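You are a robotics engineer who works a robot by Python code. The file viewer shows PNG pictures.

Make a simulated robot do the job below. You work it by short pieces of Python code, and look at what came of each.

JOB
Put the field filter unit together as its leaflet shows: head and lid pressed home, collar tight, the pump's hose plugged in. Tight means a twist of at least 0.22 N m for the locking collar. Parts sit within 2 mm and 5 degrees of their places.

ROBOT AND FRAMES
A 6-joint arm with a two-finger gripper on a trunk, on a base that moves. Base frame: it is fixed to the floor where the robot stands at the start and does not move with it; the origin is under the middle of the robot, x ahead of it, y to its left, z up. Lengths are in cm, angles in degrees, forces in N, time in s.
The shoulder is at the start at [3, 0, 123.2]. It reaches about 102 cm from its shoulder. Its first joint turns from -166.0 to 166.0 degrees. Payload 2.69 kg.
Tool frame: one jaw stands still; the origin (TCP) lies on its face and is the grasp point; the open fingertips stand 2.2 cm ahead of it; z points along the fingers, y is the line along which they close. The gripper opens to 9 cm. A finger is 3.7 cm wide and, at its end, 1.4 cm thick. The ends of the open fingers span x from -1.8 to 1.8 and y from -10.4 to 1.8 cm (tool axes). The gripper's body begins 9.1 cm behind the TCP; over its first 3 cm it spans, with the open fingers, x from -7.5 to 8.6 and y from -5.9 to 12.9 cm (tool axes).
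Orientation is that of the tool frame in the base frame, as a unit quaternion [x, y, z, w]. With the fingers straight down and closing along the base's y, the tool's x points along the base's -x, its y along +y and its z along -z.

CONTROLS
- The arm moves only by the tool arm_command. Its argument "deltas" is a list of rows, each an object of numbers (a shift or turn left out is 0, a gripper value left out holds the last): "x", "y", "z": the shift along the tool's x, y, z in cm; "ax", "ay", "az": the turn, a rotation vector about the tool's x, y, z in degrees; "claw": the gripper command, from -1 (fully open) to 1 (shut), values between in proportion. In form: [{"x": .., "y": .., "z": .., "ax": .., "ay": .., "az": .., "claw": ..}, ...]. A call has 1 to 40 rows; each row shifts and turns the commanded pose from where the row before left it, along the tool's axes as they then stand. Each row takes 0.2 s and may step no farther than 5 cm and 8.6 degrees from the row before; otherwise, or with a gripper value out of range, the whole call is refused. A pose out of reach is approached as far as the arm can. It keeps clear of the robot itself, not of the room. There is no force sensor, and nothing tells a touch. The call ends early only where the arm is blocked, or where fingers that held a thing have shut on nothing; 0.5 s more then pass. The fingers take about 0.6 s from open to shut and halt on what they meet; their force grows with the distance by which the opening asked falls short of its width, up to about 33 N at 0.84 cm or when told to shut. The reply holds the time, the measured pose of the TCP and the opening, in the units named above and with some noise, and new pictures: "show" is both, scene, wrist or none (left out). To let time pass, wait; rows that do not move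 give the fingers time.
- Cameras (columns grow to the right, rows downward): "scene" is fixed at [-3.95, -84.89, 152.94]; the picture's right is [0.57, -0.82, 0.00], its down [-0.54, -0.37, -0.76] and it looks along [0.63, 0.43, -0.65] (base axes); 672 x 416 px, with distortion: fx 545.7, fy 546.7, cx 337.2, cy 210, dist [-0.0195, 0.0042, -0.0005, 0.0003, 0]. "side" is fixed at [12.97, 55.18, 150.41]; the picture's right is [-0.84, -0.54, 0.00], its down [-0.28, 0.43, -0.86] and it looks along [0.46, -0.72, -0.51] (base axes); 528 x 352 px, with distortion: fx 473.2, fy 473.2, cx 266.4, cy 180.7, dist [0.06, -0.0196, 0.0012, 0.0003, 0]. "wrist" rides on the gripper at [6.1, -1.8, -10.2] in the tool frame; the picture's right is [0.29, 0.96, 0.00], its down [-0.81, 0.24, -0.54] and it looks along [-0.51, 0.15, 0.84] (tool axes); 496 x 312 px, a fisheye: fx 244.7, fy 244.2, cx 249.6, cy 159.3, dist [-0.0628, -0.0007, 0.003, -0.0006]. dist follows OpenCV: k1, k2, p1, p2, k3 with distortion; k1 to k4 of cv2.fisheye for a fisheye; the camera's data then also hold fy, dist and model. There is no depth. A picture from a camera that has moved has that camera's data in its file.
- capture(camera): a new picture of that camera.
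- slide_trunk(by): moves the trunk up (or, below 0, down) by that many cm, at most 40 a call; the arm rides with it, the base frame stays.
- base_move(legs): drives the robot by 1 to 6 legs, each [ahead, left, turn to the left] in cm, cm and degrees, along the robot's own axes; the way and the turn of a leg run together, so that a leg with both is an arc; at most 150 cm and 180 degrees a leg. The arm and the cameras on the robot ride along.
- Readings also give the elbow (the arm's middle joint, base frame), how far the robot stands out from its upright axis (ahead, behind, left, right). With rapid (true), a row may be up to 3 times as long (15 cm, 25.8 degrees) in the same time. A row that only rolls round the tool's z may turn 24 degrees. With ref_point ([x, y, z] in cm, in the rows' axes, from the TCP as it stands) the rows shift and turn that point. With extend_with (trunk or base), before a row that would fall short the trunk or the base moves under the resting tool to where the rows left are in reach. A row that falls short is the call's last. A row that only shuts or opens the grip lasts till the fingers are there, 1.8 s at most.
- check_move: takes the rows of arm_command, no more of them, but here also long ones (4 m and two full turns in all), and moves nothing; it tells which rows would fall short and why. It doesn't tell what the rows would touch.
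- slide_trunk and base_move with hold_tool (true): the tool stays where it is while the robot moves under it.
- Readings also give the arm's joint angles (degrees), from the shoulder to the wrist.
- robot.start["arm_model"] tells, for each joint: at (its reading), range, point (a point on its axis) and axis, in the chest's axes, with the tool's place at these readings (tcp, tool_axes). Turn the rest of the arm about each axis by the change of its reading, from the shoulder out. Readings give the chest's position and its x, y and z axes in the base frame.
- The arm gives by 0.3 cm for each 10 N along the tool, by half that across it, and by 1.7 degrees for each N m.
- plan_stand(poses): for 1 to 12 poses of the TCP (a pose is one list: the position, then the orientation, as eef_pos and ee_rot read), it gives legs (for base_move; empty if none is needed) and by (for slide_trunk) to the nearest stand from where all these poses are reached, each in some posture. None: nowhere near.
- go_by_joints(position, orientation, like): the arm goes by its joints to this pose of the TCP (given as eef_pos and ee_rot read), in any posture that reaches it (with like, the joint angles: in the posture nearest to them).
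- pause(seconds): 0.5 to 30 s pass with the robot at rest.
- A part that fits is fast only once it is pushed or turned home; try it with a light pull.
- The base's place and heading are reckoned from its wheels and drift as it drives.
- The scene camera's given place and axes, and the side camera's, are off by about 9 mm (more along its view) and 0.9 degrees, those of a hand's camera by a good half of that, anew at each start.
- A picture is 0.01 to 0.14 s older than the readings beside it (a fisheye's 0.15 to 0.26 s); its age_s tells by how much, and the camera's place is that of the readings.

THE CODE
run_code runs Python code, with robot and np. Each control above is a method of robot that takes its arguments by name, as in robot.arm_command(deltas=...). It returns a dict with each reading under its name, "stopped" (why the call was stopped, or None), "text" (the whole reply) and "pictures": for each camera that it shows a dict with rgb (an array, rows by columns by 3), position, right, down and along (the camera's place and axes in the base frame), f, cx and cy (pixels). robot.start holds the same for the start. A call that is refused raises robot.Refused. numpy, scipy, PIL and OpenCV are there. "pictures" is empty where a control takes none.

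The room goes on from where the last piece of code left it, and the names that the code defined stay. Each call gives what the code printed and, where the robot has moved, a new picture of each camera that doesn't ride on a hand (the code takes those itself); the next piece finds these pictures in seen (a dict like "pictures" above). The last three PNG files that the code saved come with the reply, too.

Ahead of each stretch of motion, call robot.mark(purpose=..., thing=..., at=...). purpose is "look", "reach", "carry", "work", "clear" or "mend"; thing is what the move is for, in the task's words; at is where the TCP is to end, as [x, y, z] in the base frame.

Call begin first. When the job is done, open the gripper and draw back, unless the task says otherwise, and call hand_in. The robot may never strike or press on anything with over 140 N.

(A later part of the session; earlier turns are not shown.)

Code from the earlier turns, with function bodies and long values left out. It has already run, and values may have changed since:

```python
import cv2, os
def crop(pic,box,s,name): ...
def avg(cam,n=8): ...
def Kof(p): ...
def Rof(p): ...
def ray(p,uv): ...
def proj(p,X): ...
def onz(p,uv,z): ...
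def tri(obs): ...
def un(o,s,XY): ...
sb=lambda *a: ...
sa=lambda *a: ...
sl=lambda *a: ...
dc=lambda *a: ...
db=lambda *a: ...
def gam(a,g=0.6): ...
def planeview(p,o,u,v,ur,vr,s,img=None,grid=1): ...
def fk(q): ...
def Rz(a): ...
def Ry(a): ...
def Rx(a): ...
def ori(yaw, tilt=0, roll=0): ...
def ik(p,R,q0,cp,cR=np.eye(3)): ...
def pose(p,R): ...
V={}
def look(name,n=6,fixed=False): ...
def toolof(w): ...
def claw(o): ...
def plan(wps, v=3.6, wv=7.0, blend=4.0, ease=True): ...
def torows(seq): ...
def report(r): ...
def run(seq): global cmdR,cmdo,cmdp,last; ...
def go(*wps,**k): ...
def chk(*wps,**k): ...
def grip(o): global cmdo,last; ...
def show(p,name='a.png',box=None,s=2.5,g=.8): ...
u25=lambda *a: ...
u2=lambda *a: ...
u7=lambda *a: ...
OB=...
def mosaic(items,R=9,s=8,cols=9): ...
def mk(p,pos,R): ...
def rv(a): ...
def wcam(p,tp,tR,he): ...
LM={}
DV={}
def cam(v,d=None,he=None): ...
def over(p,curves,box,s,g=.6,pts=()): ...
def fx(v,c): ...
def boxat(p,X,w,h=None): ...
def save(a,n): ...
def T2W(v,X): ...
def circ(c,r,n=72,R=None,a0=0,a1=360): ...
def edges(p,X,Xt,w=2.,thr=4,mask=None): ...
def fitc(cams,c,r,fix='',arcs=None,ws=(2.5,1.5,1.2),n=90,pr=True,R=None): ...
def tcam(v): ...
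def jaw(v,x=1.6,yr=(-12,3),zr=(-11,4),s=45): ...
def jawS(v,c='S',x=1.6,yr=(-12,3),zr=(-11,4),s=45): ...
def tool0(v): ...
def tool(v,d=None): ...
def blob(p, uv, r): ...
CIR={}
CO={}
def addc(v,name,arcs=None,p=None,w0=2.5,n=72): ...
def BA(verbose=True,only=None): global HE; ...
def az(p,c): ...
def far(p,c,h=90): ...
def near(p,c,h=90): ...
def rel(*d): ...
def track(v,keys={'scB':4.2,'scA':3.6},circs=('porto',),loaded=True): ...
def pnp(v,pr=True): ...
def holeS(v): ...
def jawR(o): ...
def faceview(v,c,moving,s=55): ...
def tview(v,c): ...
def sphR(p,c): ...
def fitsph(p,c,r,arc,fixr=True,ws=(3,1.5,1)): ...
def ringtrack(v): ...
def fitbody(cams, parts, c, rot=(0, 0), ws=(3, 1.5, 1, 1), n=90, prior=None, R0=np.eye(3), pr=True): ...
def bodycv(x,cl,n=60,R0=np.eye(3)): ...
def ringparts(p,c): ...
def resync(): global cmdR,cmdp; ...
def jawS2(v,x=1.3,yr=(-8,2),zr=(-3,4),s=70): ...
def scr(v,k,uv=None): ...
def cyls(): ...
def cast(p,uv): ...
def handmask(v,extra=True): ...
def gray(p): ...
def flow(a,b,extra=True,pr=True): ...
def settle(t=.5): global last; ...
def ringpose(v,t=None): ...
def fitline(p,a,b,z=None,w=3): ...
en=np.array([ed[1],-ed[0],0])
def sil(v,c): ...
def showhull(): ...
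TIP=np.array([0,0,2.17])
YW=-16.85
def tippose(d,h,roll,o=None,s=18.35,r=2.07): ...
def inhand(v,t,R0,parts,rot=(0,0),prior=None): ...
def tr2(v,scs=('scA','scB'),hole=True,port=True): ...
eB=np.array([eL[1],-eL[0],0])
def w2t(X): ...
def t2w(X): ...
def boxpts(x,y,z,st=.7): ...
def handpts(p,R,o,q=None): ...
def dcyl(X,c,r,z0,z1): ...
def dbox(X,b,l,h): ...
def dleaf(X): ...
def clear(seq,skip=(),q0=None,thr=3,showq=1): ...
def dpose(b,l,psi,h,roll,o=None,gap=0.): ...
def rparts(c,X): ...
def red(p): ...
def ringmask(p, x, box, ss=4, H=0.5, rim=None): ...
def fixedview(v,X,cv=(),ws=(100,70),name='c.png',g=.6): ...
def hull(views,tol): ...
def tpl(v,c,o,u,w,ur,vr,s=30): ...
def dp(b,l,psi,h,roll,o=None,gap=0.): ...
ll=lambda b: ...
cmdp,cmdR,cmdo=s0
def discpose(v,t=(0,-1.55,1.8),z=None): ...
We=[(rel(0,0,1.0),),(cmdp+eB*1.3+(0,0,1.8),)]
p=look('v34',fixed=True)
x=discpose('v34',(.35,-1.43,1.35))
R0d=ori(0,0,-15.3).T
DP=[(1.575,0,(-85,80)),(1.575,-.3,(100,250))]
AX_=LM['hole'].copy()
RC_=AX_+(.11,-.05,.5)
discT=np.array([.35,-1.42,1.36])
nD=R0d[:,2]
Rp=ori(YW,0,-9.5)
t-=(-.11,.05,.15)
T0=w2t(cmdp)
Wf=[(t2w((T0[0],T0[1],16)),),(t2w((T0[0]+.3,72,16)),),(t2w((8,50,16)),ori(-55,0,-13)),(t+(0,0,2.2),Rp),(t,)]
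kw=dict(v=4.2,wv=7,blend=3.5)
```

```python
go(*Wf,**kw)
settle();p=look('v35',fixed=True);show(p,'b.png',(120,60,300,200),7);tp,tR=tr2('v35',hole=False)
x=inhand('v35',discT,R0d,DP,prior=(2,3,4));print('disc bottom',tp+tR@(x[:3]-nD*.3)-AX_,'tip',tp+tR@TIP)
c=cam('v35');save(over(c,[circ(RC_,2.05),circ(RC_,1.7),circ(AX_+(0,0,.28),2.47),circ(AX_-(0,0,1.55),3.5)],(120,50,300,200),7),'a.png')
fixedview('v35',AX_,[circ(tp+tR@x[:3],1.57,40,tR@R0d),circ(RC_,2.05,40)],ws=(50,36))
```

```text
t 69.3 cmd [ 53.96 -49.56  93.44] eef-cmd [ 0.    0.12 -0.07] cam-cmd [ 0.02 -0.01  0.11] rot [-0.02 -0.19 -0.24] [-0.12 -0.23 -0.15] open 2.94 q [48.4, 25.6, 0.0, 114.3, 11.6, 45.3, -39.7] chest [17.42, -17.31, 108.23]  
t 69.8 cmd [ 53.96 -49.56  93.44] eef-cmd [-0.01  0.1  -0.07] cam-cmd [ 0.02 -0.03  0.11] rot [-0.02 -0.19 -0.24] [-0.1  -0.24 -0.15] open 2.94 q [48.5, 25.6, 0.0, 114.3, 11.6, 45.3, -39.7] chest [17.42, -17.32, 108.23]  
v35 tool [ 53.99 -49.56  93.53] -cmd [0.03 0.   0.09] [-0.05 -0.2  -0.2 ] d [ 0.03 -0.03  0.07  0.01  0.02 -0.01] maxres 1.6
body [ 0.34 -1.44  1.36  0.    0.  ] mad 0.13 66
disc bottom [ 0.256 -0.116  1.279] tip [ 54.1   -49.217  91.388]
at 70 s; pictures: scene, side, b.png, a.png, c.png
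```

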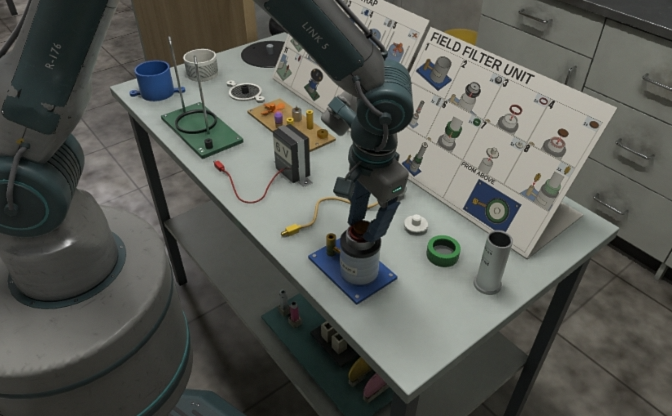

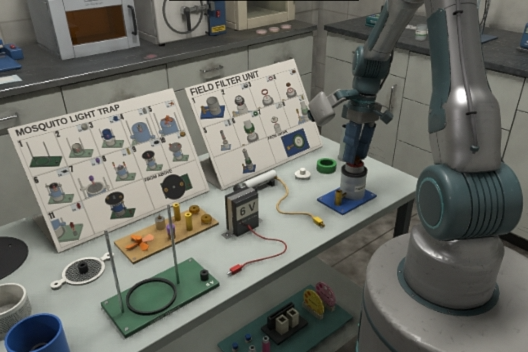

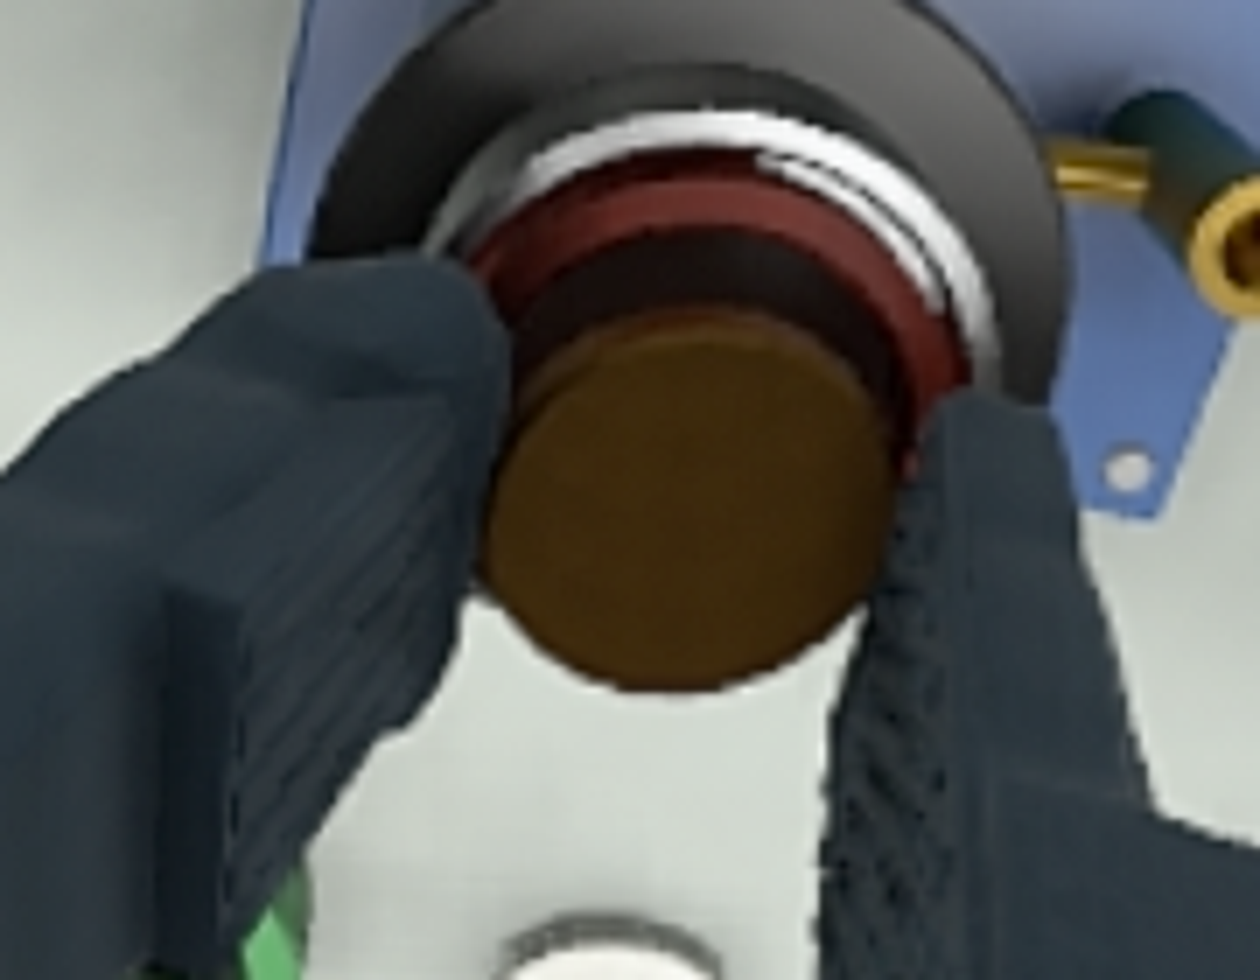

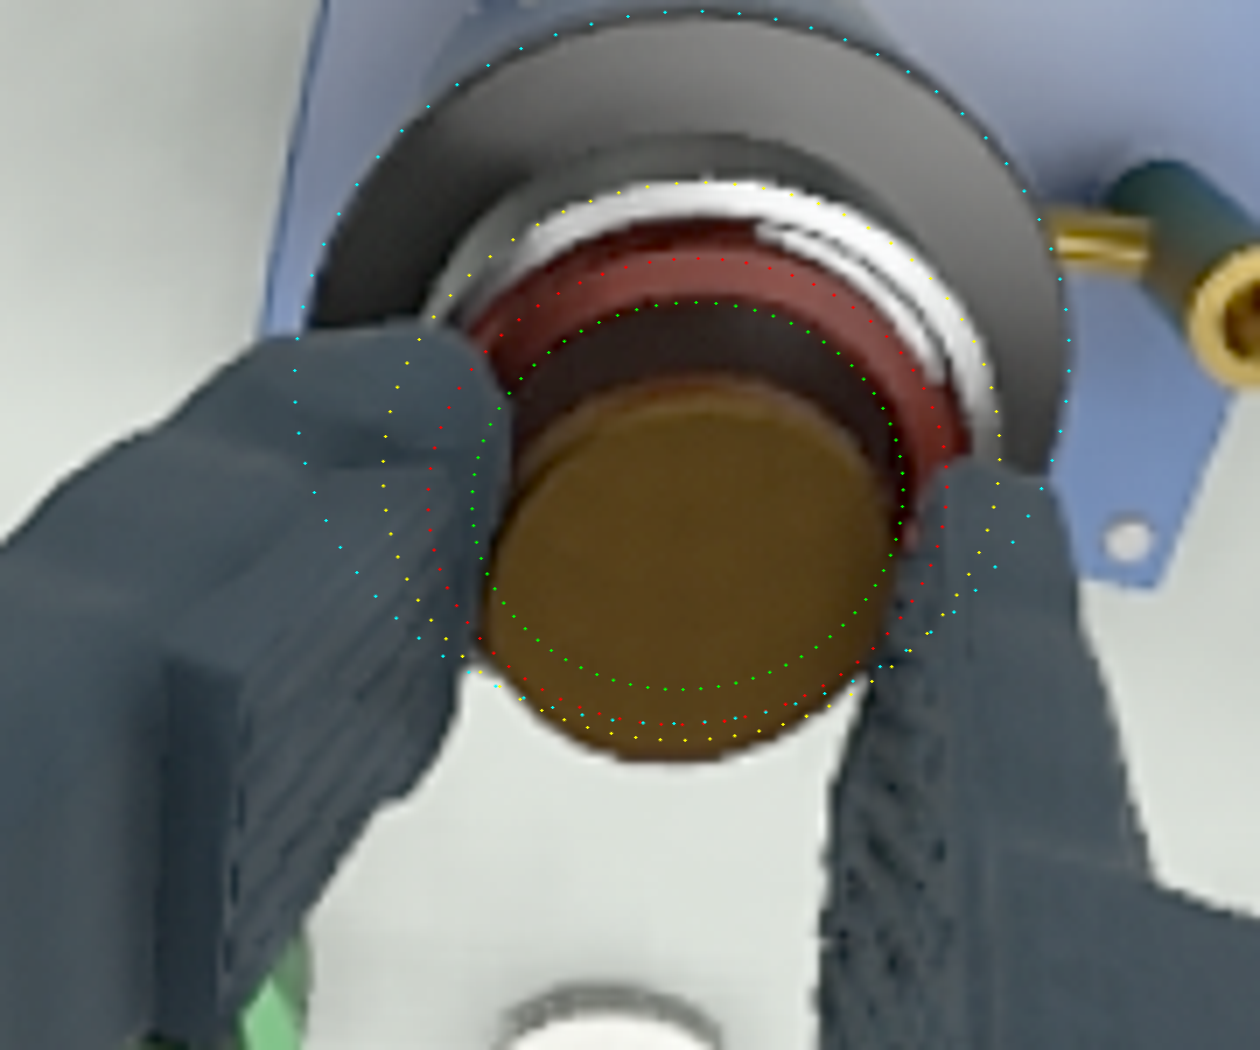

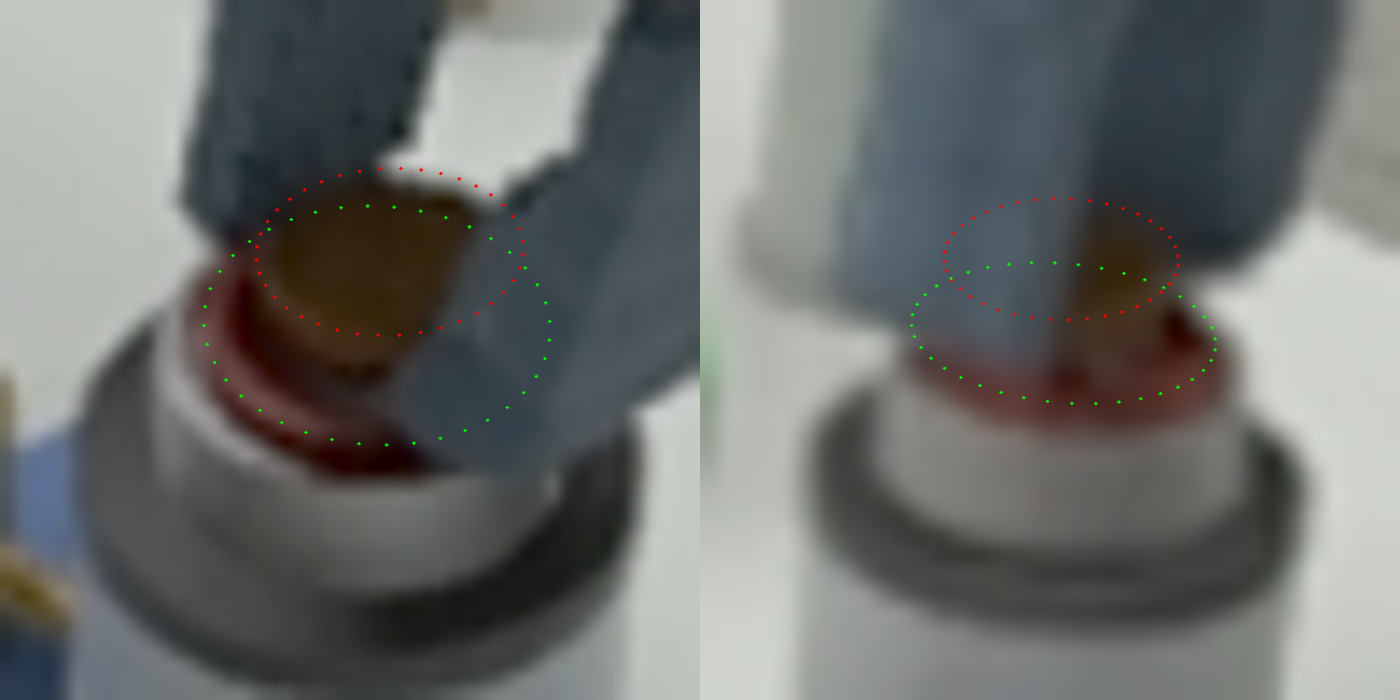

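```python
go((rel(-.22,.1,-.45),),v=.25,ease=False)
settle();p=look('v36',fixed=True);tp,tR=tr2('v36',hole=False)
def brown(p):
    q=dict(p);a=p['f32'];m=(a[...,1]-a[...,2])/(a[...,1]+15);q['f32']=np.repeat((np.clip(m,0,.5)*400)[...,None],3,2);return q
c=cam('v36');X=tp+tR@discT;cs=[c,brown(fx('v36','S'))]
x=fitbody(cs,[[(1.575,0,(-100,60)),(1.575,-.3,(85,235))],[(1.575,0,(0,110)),(1.575,-.3,(130,230))]],X,R0=tR@R0d@Rz(-YW),prior=(3,4));print('2view',x[:3]-AX_,tR.T@(x[:3]-tp))
x=inhand('v36',discT,R0d,DP,prior=(2,3,4));print('disc bottom',tp+tR@(x[:3]-nD*.3)-AX_,'tip',tp+tR@TIP)
rr=fitc([c],RC_,1.7,fix='zr',arcs=[(75,225)]);print(rr[:3]-AX_)
save(over(c,[circ(rr[:3],2.05),circ(rr[:3],1.7),circ(AX_+(0,0,.28),2.47),circ(AX_-(0,0,1.55),3.5)],(120,50,300,200),7),'a.png')
fixedview('v36',AX_,[circ(tp+tR@x[:3],1.57,40,tR@R0d),circ(RC_,2.05,40)],ws=(50,36))
```

```text
t 70.6 cmd [ 53.74 -49.46  92.99] eef-cmd [0.07 0.09 0.14] cam-cmd [0.02 0.   0.16] rot [-0.15 -0.31 -0.02] [-0.21 -0.24 -0.14] open 2.94 q [48.5, 25.5, 0.0, 114.9, 11.6, 44.6, -39.9] chest [17.41, -17.32, 108.24]  
t 71.1 cmd [ 53.74 -49.46  92.99] eef-cmd [0.06 0.09 0.14] cam-cmd [0.03 0.   0.16] rot [-0.14 -0.2  -0.01] [-0.21 -0.22 -0.12] open 2.94 q [48.5, 25.5, 0.0, 115.0, 11.6, 44.6, -39.9] chest [17.42, -17.33, 108.23]  
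v36 tool [ 53.77 -49.42  93.22] -cmd [0.03 0.04 0.23] [-0.14 -0.17 -0.13] d [-0.02 -0.    0.08  0.04  0.03 -0.06] maxres 1.2
body [ 53.13 -50.47  91.55   0.     0.  ] mad 0.35 102
2view [0.079 0.039 1.176] [ 0.301 -1.452  1.451]
body [ 0.33 -1.44  1.36  0.    0.  ] mad 0.21 62
disc bottom [0.039 0.019 0.969] tip [ 53.877 -49.08   91.077]
fit [ 53.082 -50.502  90.872   1.7  ] mad 0.15 n [26]
[0.027 0.011 0.5  ]
at 71 s; pictures: scene, side, a.png, c.png
```

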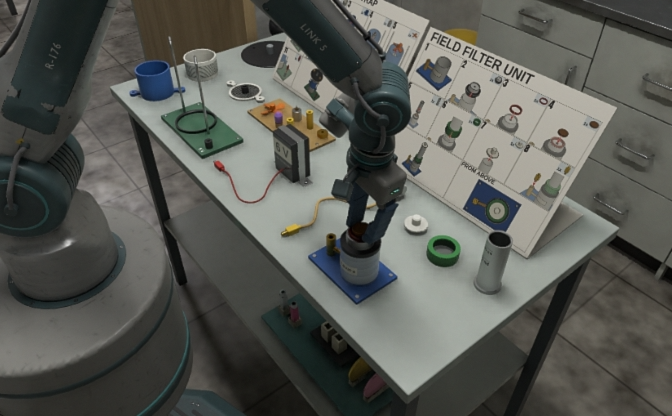

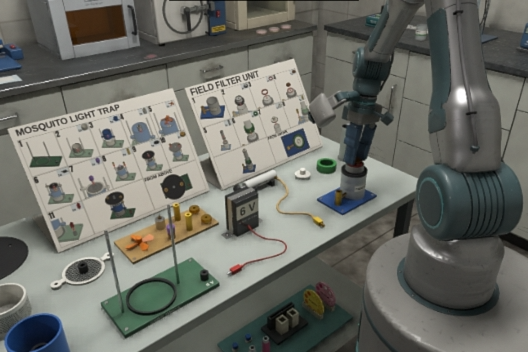

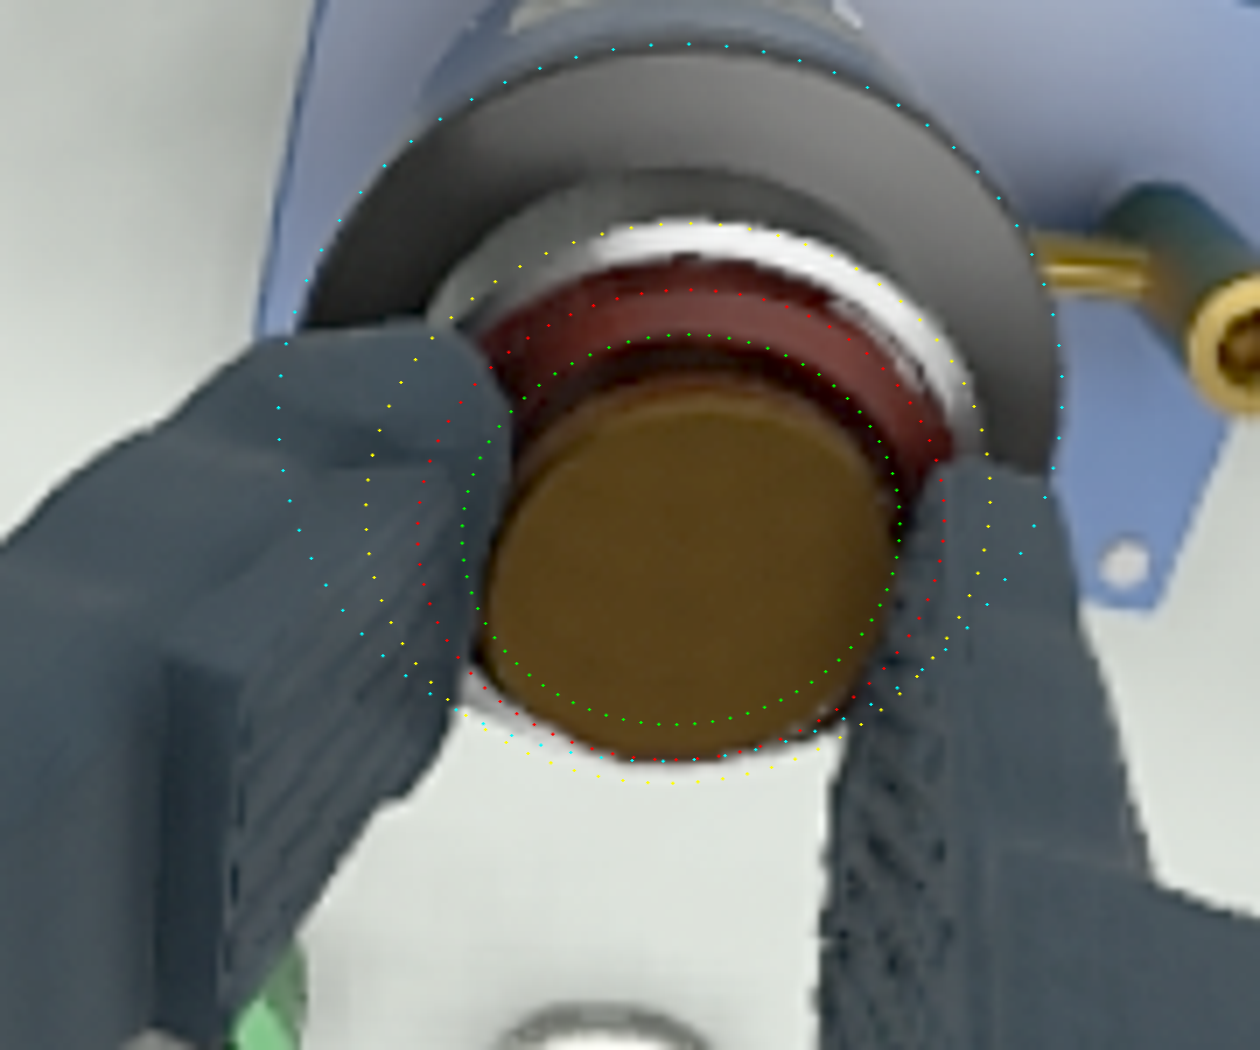

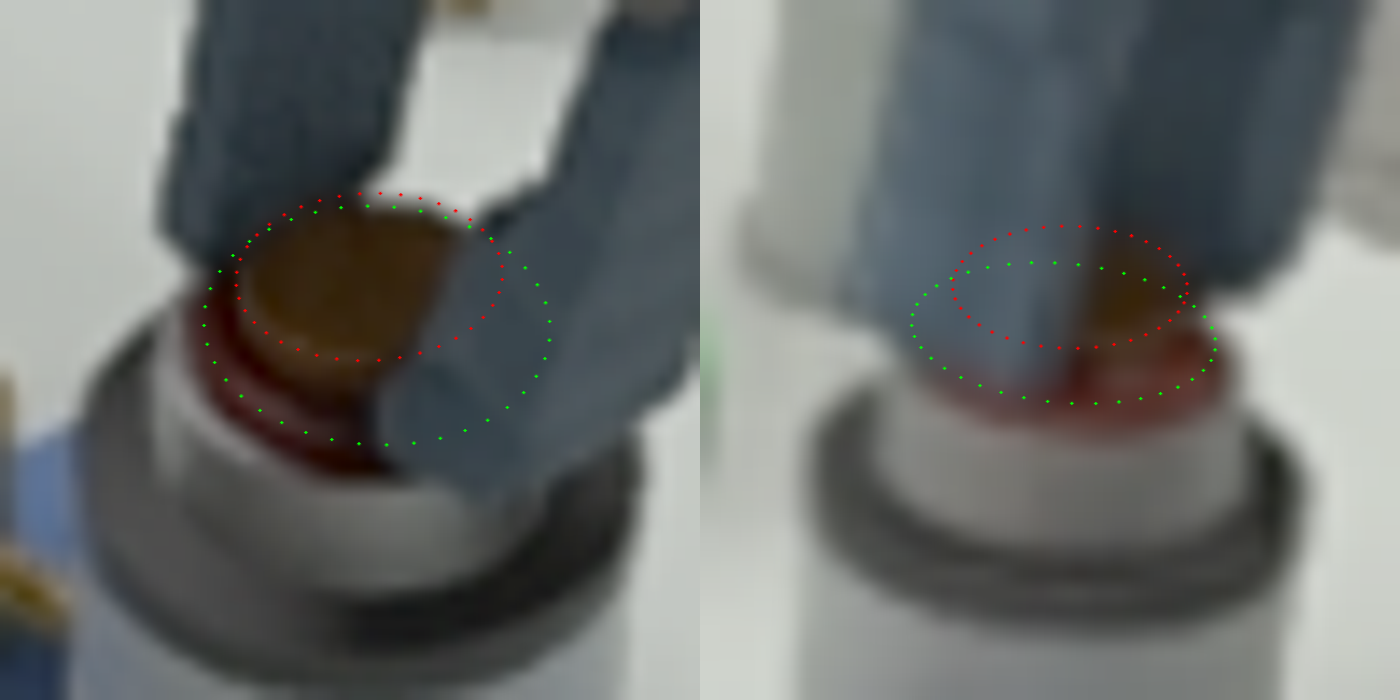

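```python
robot.mark(purpose='clear',thing='brown filter disc',at=list(rel(0,0,4)))
grip(3.4)
go((cmdp-en*.15+(0,0,.6),),(cmdp-en*.3+(0,0,4),ori(YW,0,-6),4.8),v=2,blend=.2)
p=look('v37',fixed=True);show(p,'b.png',(120,40,300,180),7);fixedview('v37',AX_,ws=(50,36))
```

```text
t 71.9 cmd [ 53.74 -49.46  92.99] eef-cmd [-0.02  0.21 -0.06] cam-cmd [-0.01  0.07  0.08] rot [-0.01 -0.1  -0.  ] [-0.15 -0.07 -0.16] open 3.33 q [48.5, 25.6, 0.0, 115.0, 11.6, 44.5, -39.9] chest [17.41, -17.31, 108.23]  
t 73.3 cmd [ 53.83 -49.17  96.99] eef-cmd [-0.11  0.19 -0.16] cam-cmd [0.07 0.11 0.03] rot [0.26 0.04 0.04] [ 0.28 -0.09 -0.21] open 4.86 q [46.8, 20.8, 0.0, 114.8, 7.3, 47.5, -34.6] chest [17.42, -17.31, 108.23]
at 73 s; pictures: scene, side, b.png, c.png
```

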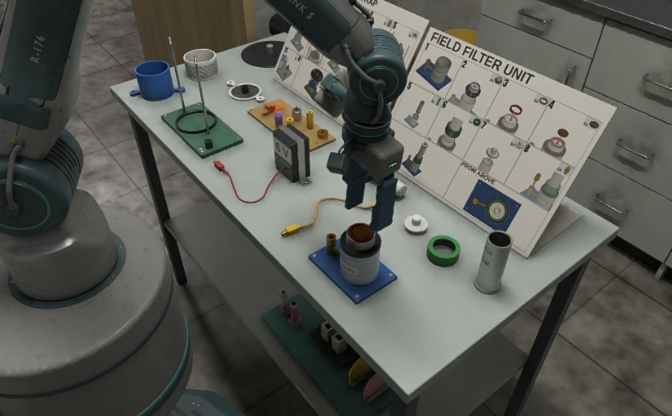

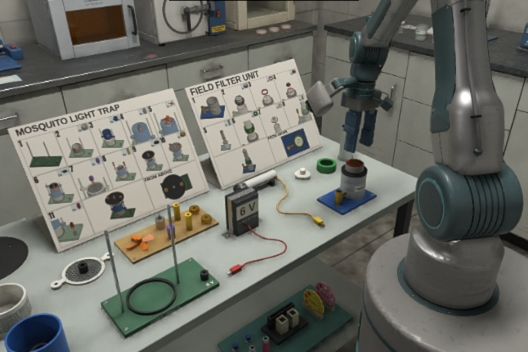

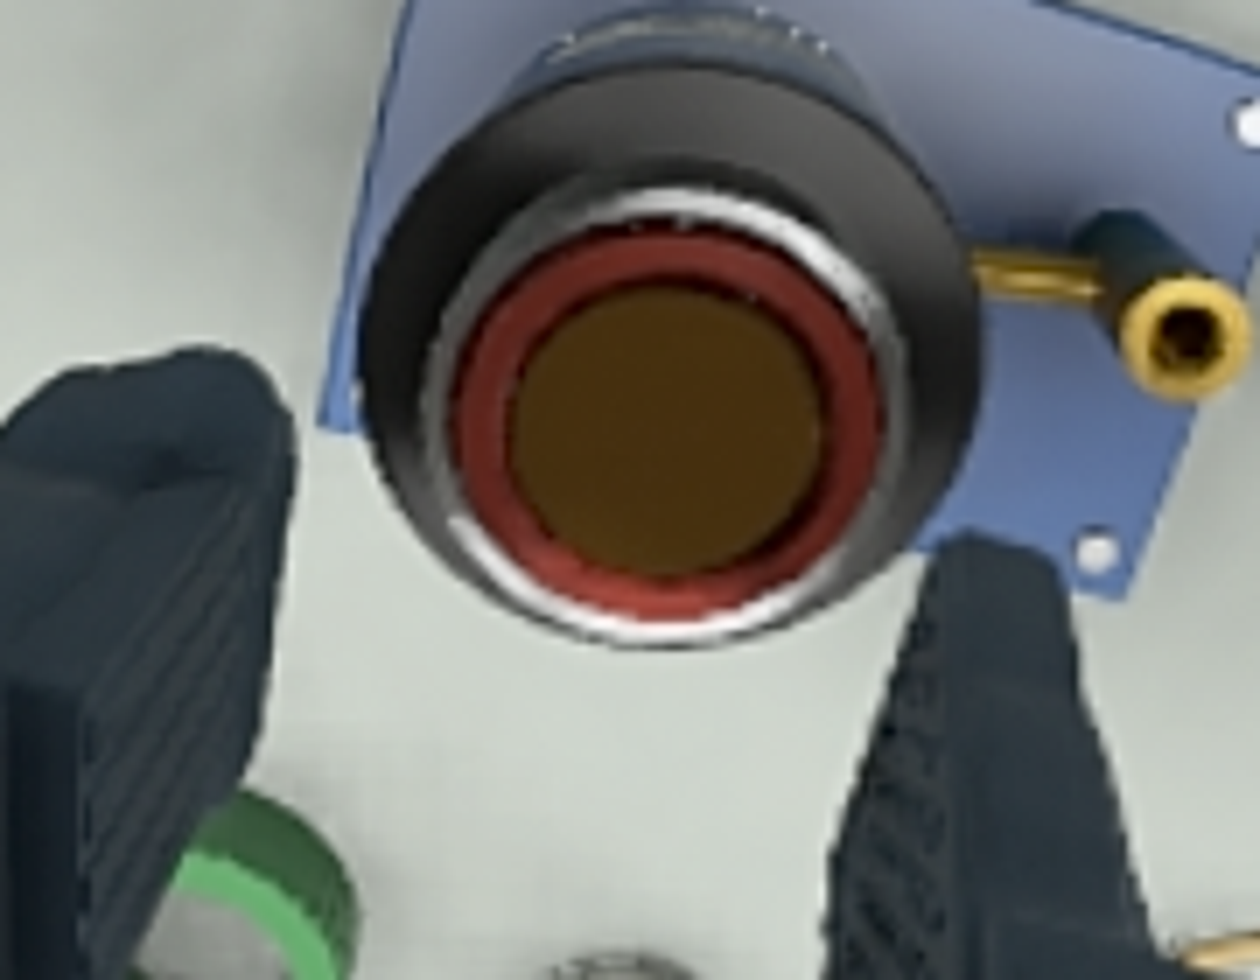

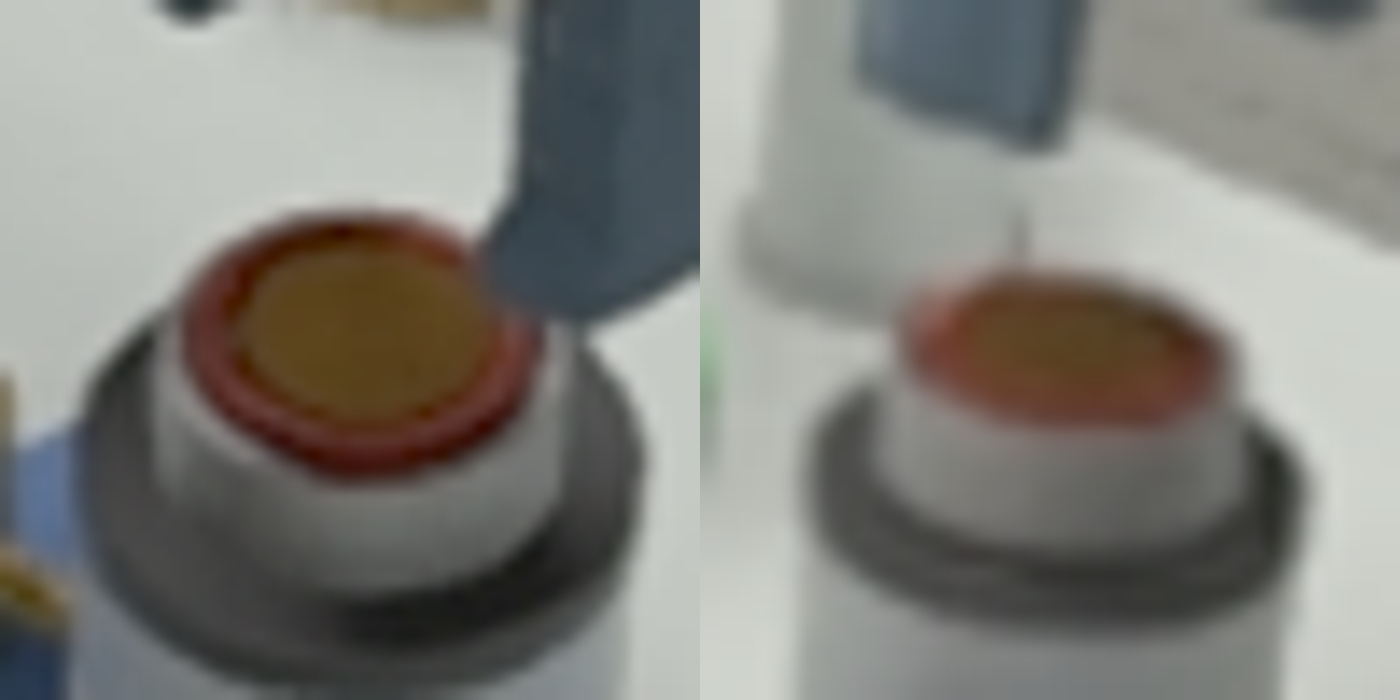

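```python
tp,tR=tr2('v37',hole=False);c=cam('v37')
rim=fitc([c],AX_+(0,0,.28),2.47,fix='z');print(rim[:3]-AX_)
cs=[red(a) for a in(c,fx('v37','S'),fx('v37','D'))]
x=fitbody(cs,[[(2.08,0,(0,360))],[(2.1,0,(30,290))],[(2.15,0,(0,360))]],AX_+(0,0,.4),ws=(2,1.5,1));print('ring',x[:3]-AX_)
cs=[brown(a) for a in(c,fx('v37','S'),fx('v37','D'))]
y=fitbody(cs,[[(1.55,0,(0,360))],[(1.55,0,(10,310))],[(1.55,0,(0,360))]],AX_+(0,0,.4),ws=(2,1.5,1));print('disc',y[:3]-AX_)
ims=[]
for a in(c,fx('v37','S'),fx('v37','D')):
    im=planeview(a,AX_+(0,0,.35),[0,-1,0],[-1,0,0],(-3,3),(-3,3),80,gam(a['rgb'],.6),grid=0)
    for r in(2.47,2.05,1.57): cv2.circle(im,(240,240),int(r*80),(255,255,0),1)
    ims.append(im)
save(np.hstack(ims),'a.png')
tb=CIR['tubeb'];cv=[circ(tb[:3]+(0,0,.55),2.4),circ(tb[:3]+(0,0,.55),2.0),circ(np.r_[tb[:2],91.3],2.0),circ(np.r_[tb[:2],91.3],1.72)]
save(np.hstack([over(cam('v13'),cv,(90,160,200,312),6,.9),over(cam('v3'),cv,(80,150,190,302),6,.9)]),'b.png')
```

```text
v37 tool [ 53.82 -49.03  97.02] -cmd [-0.    0.14  0.03] [ 0.27 -0.01 -0.12] d [ 0.01 -0.01  0.09 -0.    0.02 -0.04] maxres 1.6
fit [ 53.02  -50.467  90.652   2.425] mad 0.21 n [89]
[-0.035  0.046  0.28 ]
body [ 53.01 -50.55  90.64   1.46  -7.28] mad 0.24 202
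ring [-0.048 -0.037  0.267]
body [ 53.13 -50.46  90.69  -1.63  -5.82] mad 0.26 228
disc [0.073 0.049 0.319]
at 73 s; pictures: a.png, b.png
```

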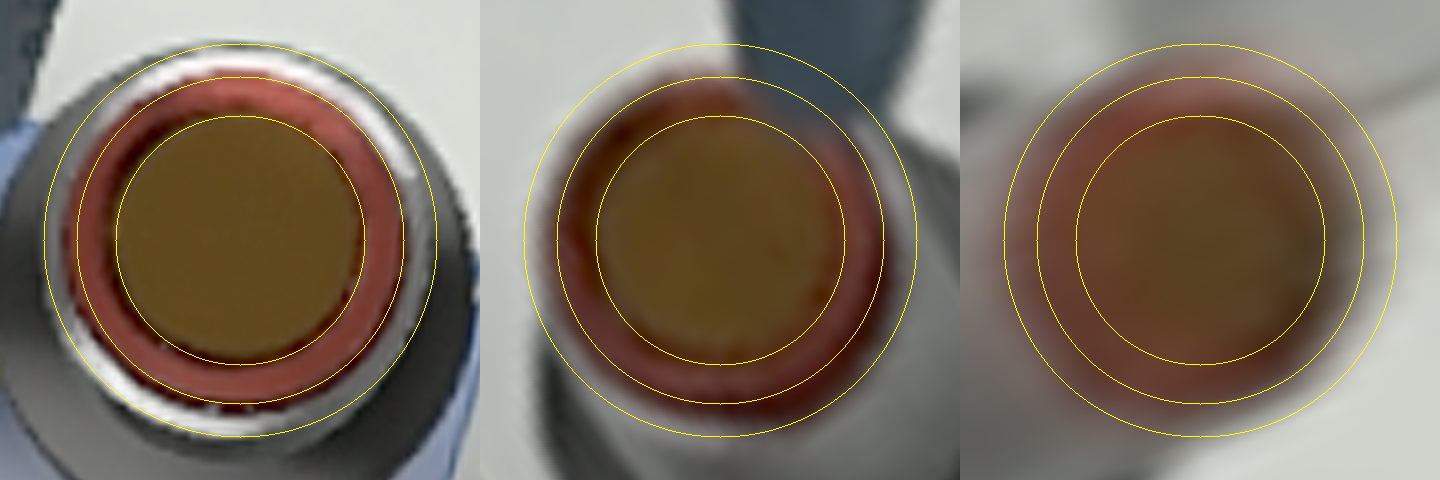

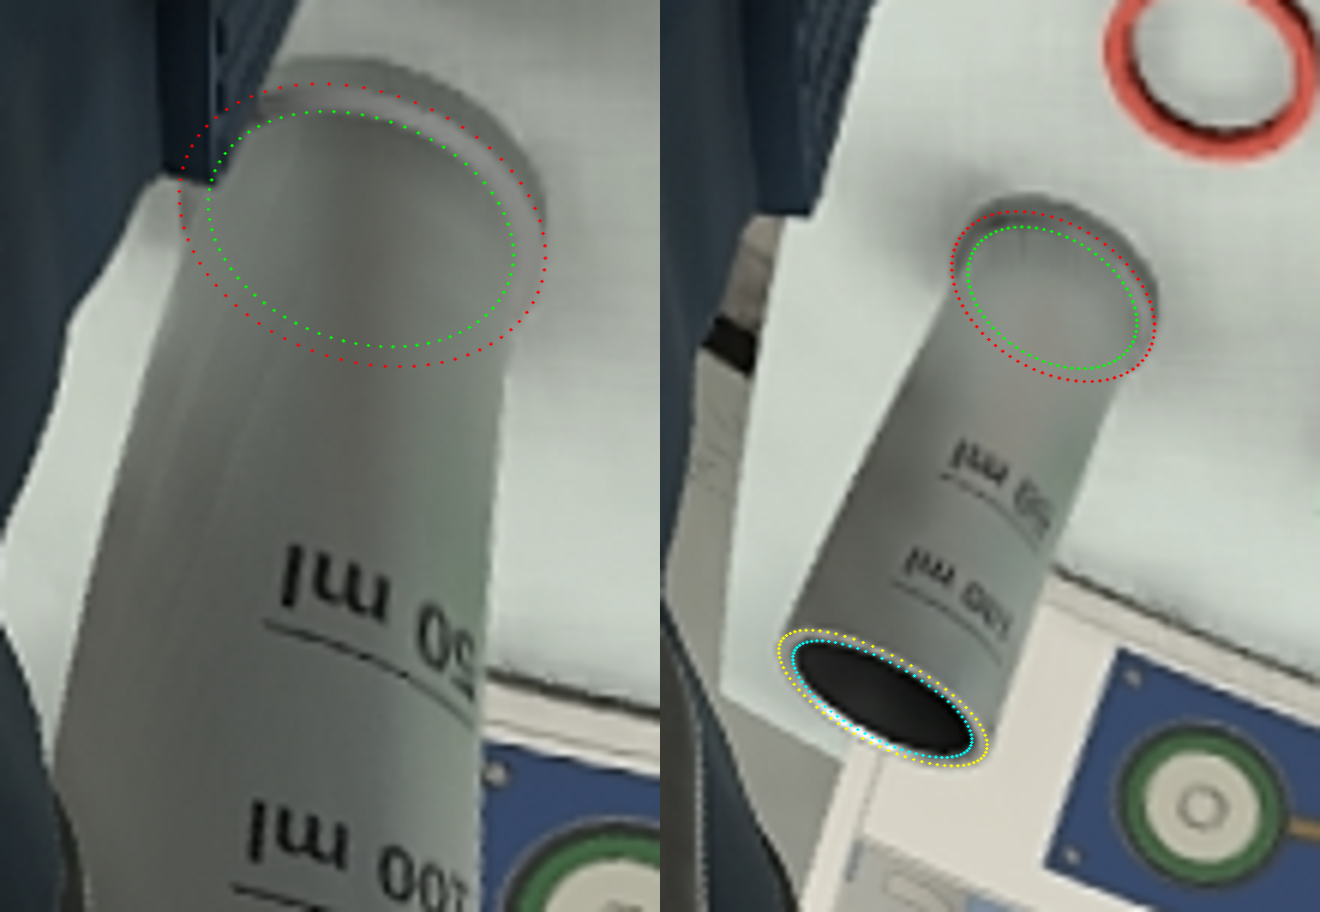

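```python
tc=np.r_[CIR['tubeb'][:2],91.3]
robot.mark(purpose='reach',thing='funnel tube',at=[64.1,-68.2,90])
Wg=[((tc[0],tc[1]+2.45,97),ori(0),4.9),((tc[0],tc[1]+2.45,94.2),)];clear(plan(Wg,blend=2.5));go(*Wg,blend=2.5)
p=look('v38',fixed=True);show(p,'a.png');p['loaded']=True
scr('v38','scB');addc('v38','tubei',w0=4);tp,tR=pnp('v38');x=fitc([cam('v38')],tc,2.0,fix='z');print(tR.T@(x[:3]-tp))
fixedview('v38',AX_,ws=(44,30),g=.9)
```

```text
n 8 close: {'fix/tube': (0.83, 7), 'jaw/tube': (1.46, 7)}
  qend [ 50.  47.  73.   0.  60. -49.] min [ 47.  23.  72.   0.  49. -49.] max [ 50.  47. 111.   6.  62. -36.] maxstep [1. 4. 8. 1. 3. 3.]
t 75.4 cmd [ 64.09 -67.79  94.2 ] eef-cmd [-0.1  -0.06 -0.16] cam-cmd [-0.04  0.01 -0.05] rot [ 0.11  0.11 -0.23] [ 0.05  0.09 -0.38] open 4.86 q [49.6, 46.3, 0.0, 73.4, 0.1, 60.1, -49.0] chest [17.71, -17.43, 108.17]  
v38 tool [ 63.96 -67.86  94.01] -cmd [-0.14 -0.07 -0.19] [ 0.31  0.13 -0.65] d [-0.07 -0.04 -0.09  0.23  0.03 -0.34] maxres 1.5
fit [ 63.913 -70.244  91.3     1.936] mad 0.49 n [65]
[ 0.01  -2.404  2.696]
at 75 s; pictures: scene, side, a.png, c.png
```

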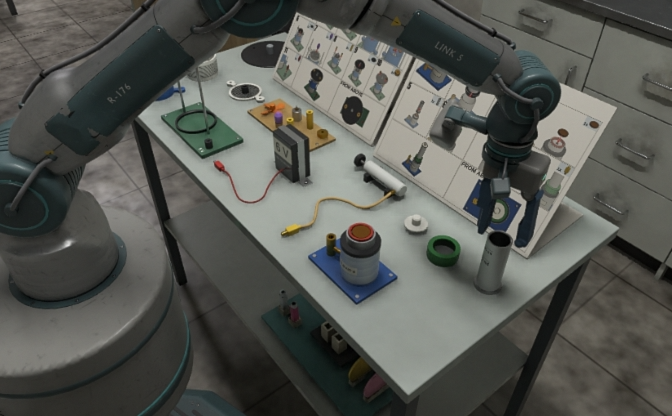

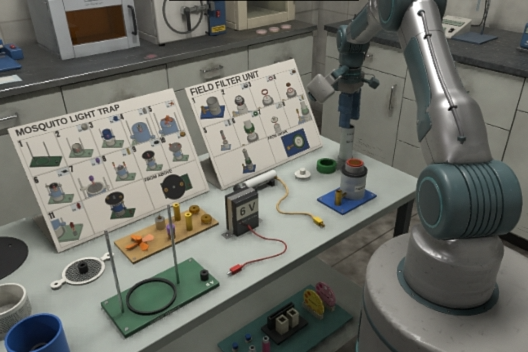

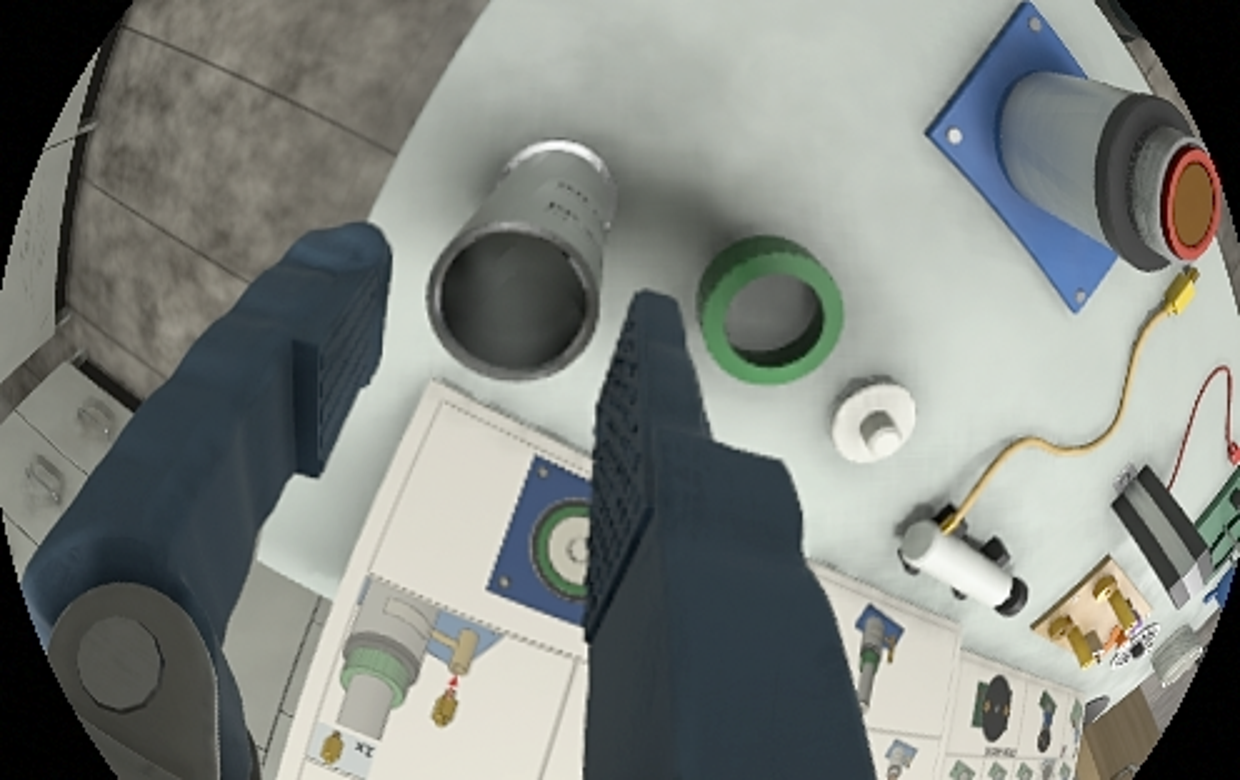

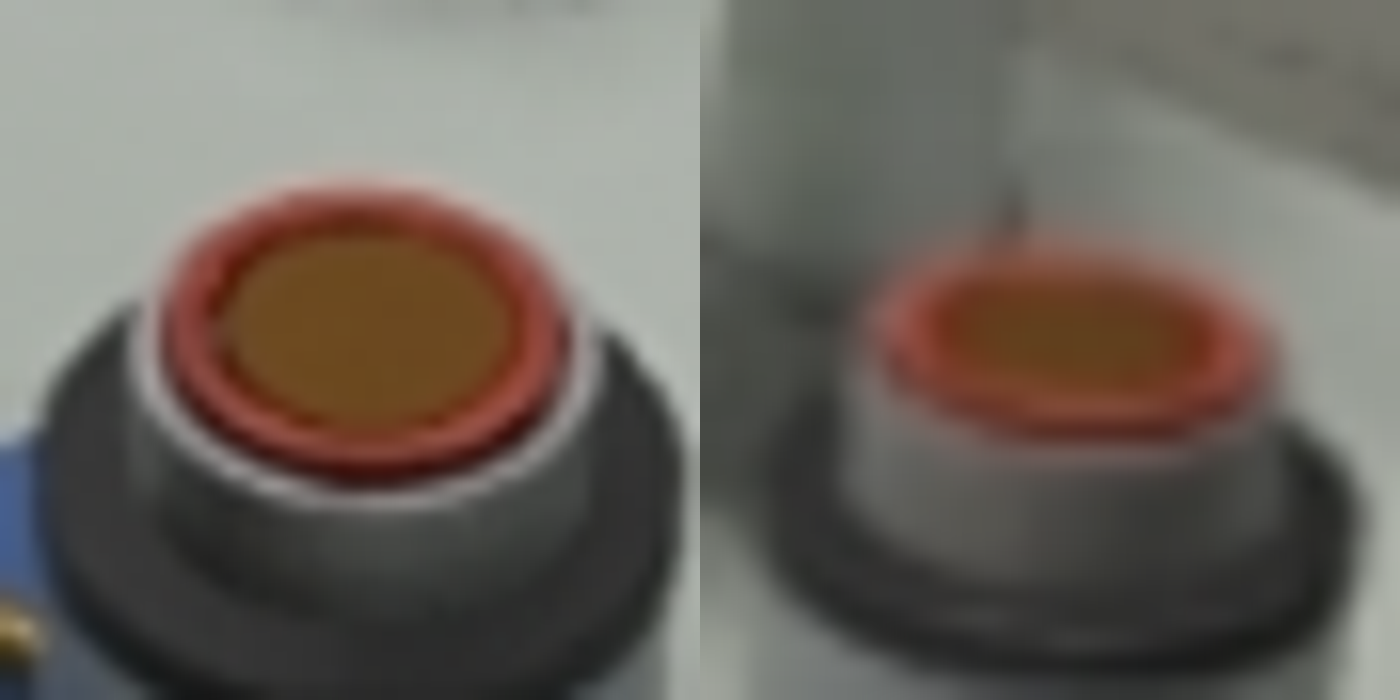

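```python
CO.pop(('v38','tubei'));DV.pop('v38');scr('v38','scC');addc('v38','coli');addc('v38','colo');addc('v38','tubeb',(120,240));OB['v38']['lid']=u25(884,438);OB['v38']['scD']=blob(V['v38'],u25(1081,297),2.2)
OB['v37']['scD']=blob(V['v37'],un((120,40),7,(1097,552)),3);OB['v36']['scD']=blob(V['v36'],un((120,50),7,(1125,565)),3.2)
BA();tp,tR=tool('v38');c=cam('v38');x=fitc([c],tc,2.0,fix='z',arcs=[(-110,110)]);print(tR.T@(x[:3]-tp),tR.T@(np.r_[CIR['tubeb'][:2],91.3]-tp))
save(over(c,[circ(np.r_[CIR['tubeb'][:2],91.3],2.0),circ(CIR['tubei'][:3],1.72),circ(CIR['tubeb'][:3],2.4),circ(CIR['colo'][:3],2.96),circ(CIR['coli'][:3],2.07)],(160,45,380,195),6),'b.png')
go((rel(.05,-.05,-3),),(rel(.05,-.33,-4.1),None,4.5),v=1.6,blend=.5)
grip(3.9);grip(0);settle()
p=look('v39',fixed=True);show(p,'a.png');fixedview('v39',tc-(0,0,5),ws=(110,70))
```

```text
HE [-0.045  0.281  0.382 -0.166  0.152 -0.196] [0.074 0.063 0.128 0.06  0.063 0.074]
big [('v1 tBR', array([-1.1,  0. ])), ('S gD', array([0.9, 0.2])), ('v27 scB', array([0.9, 0.3])), ('v31 ml', array([-0.9,  0.5])), ('v38 lid', array([0.3, 2. ])), ('v3 cupo', np.float64(0.6)), ('v4 cupo', np.float64(0.34)), ('v5 cupo', np.float64(0.33)), ('S cupo', np.float64(0.6))]
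v36 [-0.02  0.01  0.03  0.03  0.03 -0.03] ('tool-cmd', array([0.02, 0.05, 0.18]), array([-0.14, -0.18, -0.1 ]))
v37 [ 0.01 -0.01  0.04 -0.01  0.02 -0.03] ('tool-cmd', array([-0.01,  0.14, -0.02]), array([ 0.26, -0.01, -0.11]))
v38 [ 0.07  0.05  0.12  0.04 -0.05  0.01] ('tool-cmd', array([0.  , 0.03, 0.02]), array([ 0.13,  0.05, -0.3 ]))
{'cupi': [53.06, -50.44, 87.92, 3.0], 'coli': [65.86, -60.59, 82.56, 2.07], 'tubei': [64.08, -70.2, 91.27, 1.71], 'colo': [65.86, -60.59, 82.54, 2.94], 'ringt': [57.11, -67.27, 80.68, 2.05], 'ringb': [57.11, -67.27, 80.12, 2.05], 'porto': [54.07, -43.62, 84.98, 0.9], 'cupo': [52.97, -50.4, 88.03, 3.31], 'tubeb': [64.11, -70.22, 80.09, 2.37], 'disc': [82.49, 15.86, 80.6, 1.57], 'discb': [82.51, 15.85, 80.26, 1.57]} {'scA': [51.65, -41.53, 80.98], 'scB': [48.12, -53.26, 80.98], 'tFR': [37.47, -69.06, 80.08], 'port': [54.12, -43.75, 85.38]}
fit [ 64.033 -70.152  91.3     2.045] mad 0.16 n [55]
[ 0.049 -2.395  2.911] [-0.029 -2.462  2.911]
t 76.6 cmd [ 64.14 -68.12  90.1 ] eef-cmd [-0.07 -0.09  0.02] cam-cmd [-0.03 -0.    0.21] rot [0.23 0.11 0.23] [0.21 0.06 0.21] open 4.51 q [49.8, 49.5, 0.0, 74.0, 0.1, 56.5, -49.7] chest [17.71, -17.44, 108.17]  
t 77.2 cmd [ 64.14 -68.12  90.1 ] eef-cmd [ 0.13 -0.    0.12] cam-cmd [ 0.02 -0.19  0.09] rot [-0.11 -0.23  0.23] [-0.17 -0.18  0.31] open 4.06 q [49.7, 49.3, 0.0, 74.4, 0.0, 55.8, -49.6] chest [17.72, -17.44, 108.17]  
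t 78.1 cmd [ 64.14 -68.12  90.1 ] eef-cmd [ 0.09 -0.01  0.15] cam-cmd [-0.06 -0.15  0.18] rot [-0.11 -0.11  0.23] [-0.05 -0.07  0.14] open 3.95 q [49.8, 49.3, 0.0, 74.3, 0.0, 56.1, -49.7] chest [17.72, -17.44, 108.17]  
t 78.6 cmd [ 64.14 -68.12  90.1 ] eef-cmd [ 0.09 -0.02  0.15] cam-cmd [-0.05 -0.15  0.18] rot [-0.11 -0.11  0.23] [-0.05 -0.07  0.14] open 3.95 q [49.8, 49.3, 0.0, 74.3, 0.0, 56.1, -49.7] chest [17.72, -17.44, 108.17]
at 79 s; pictures: scene, side, b.png, a.png, c.png
```

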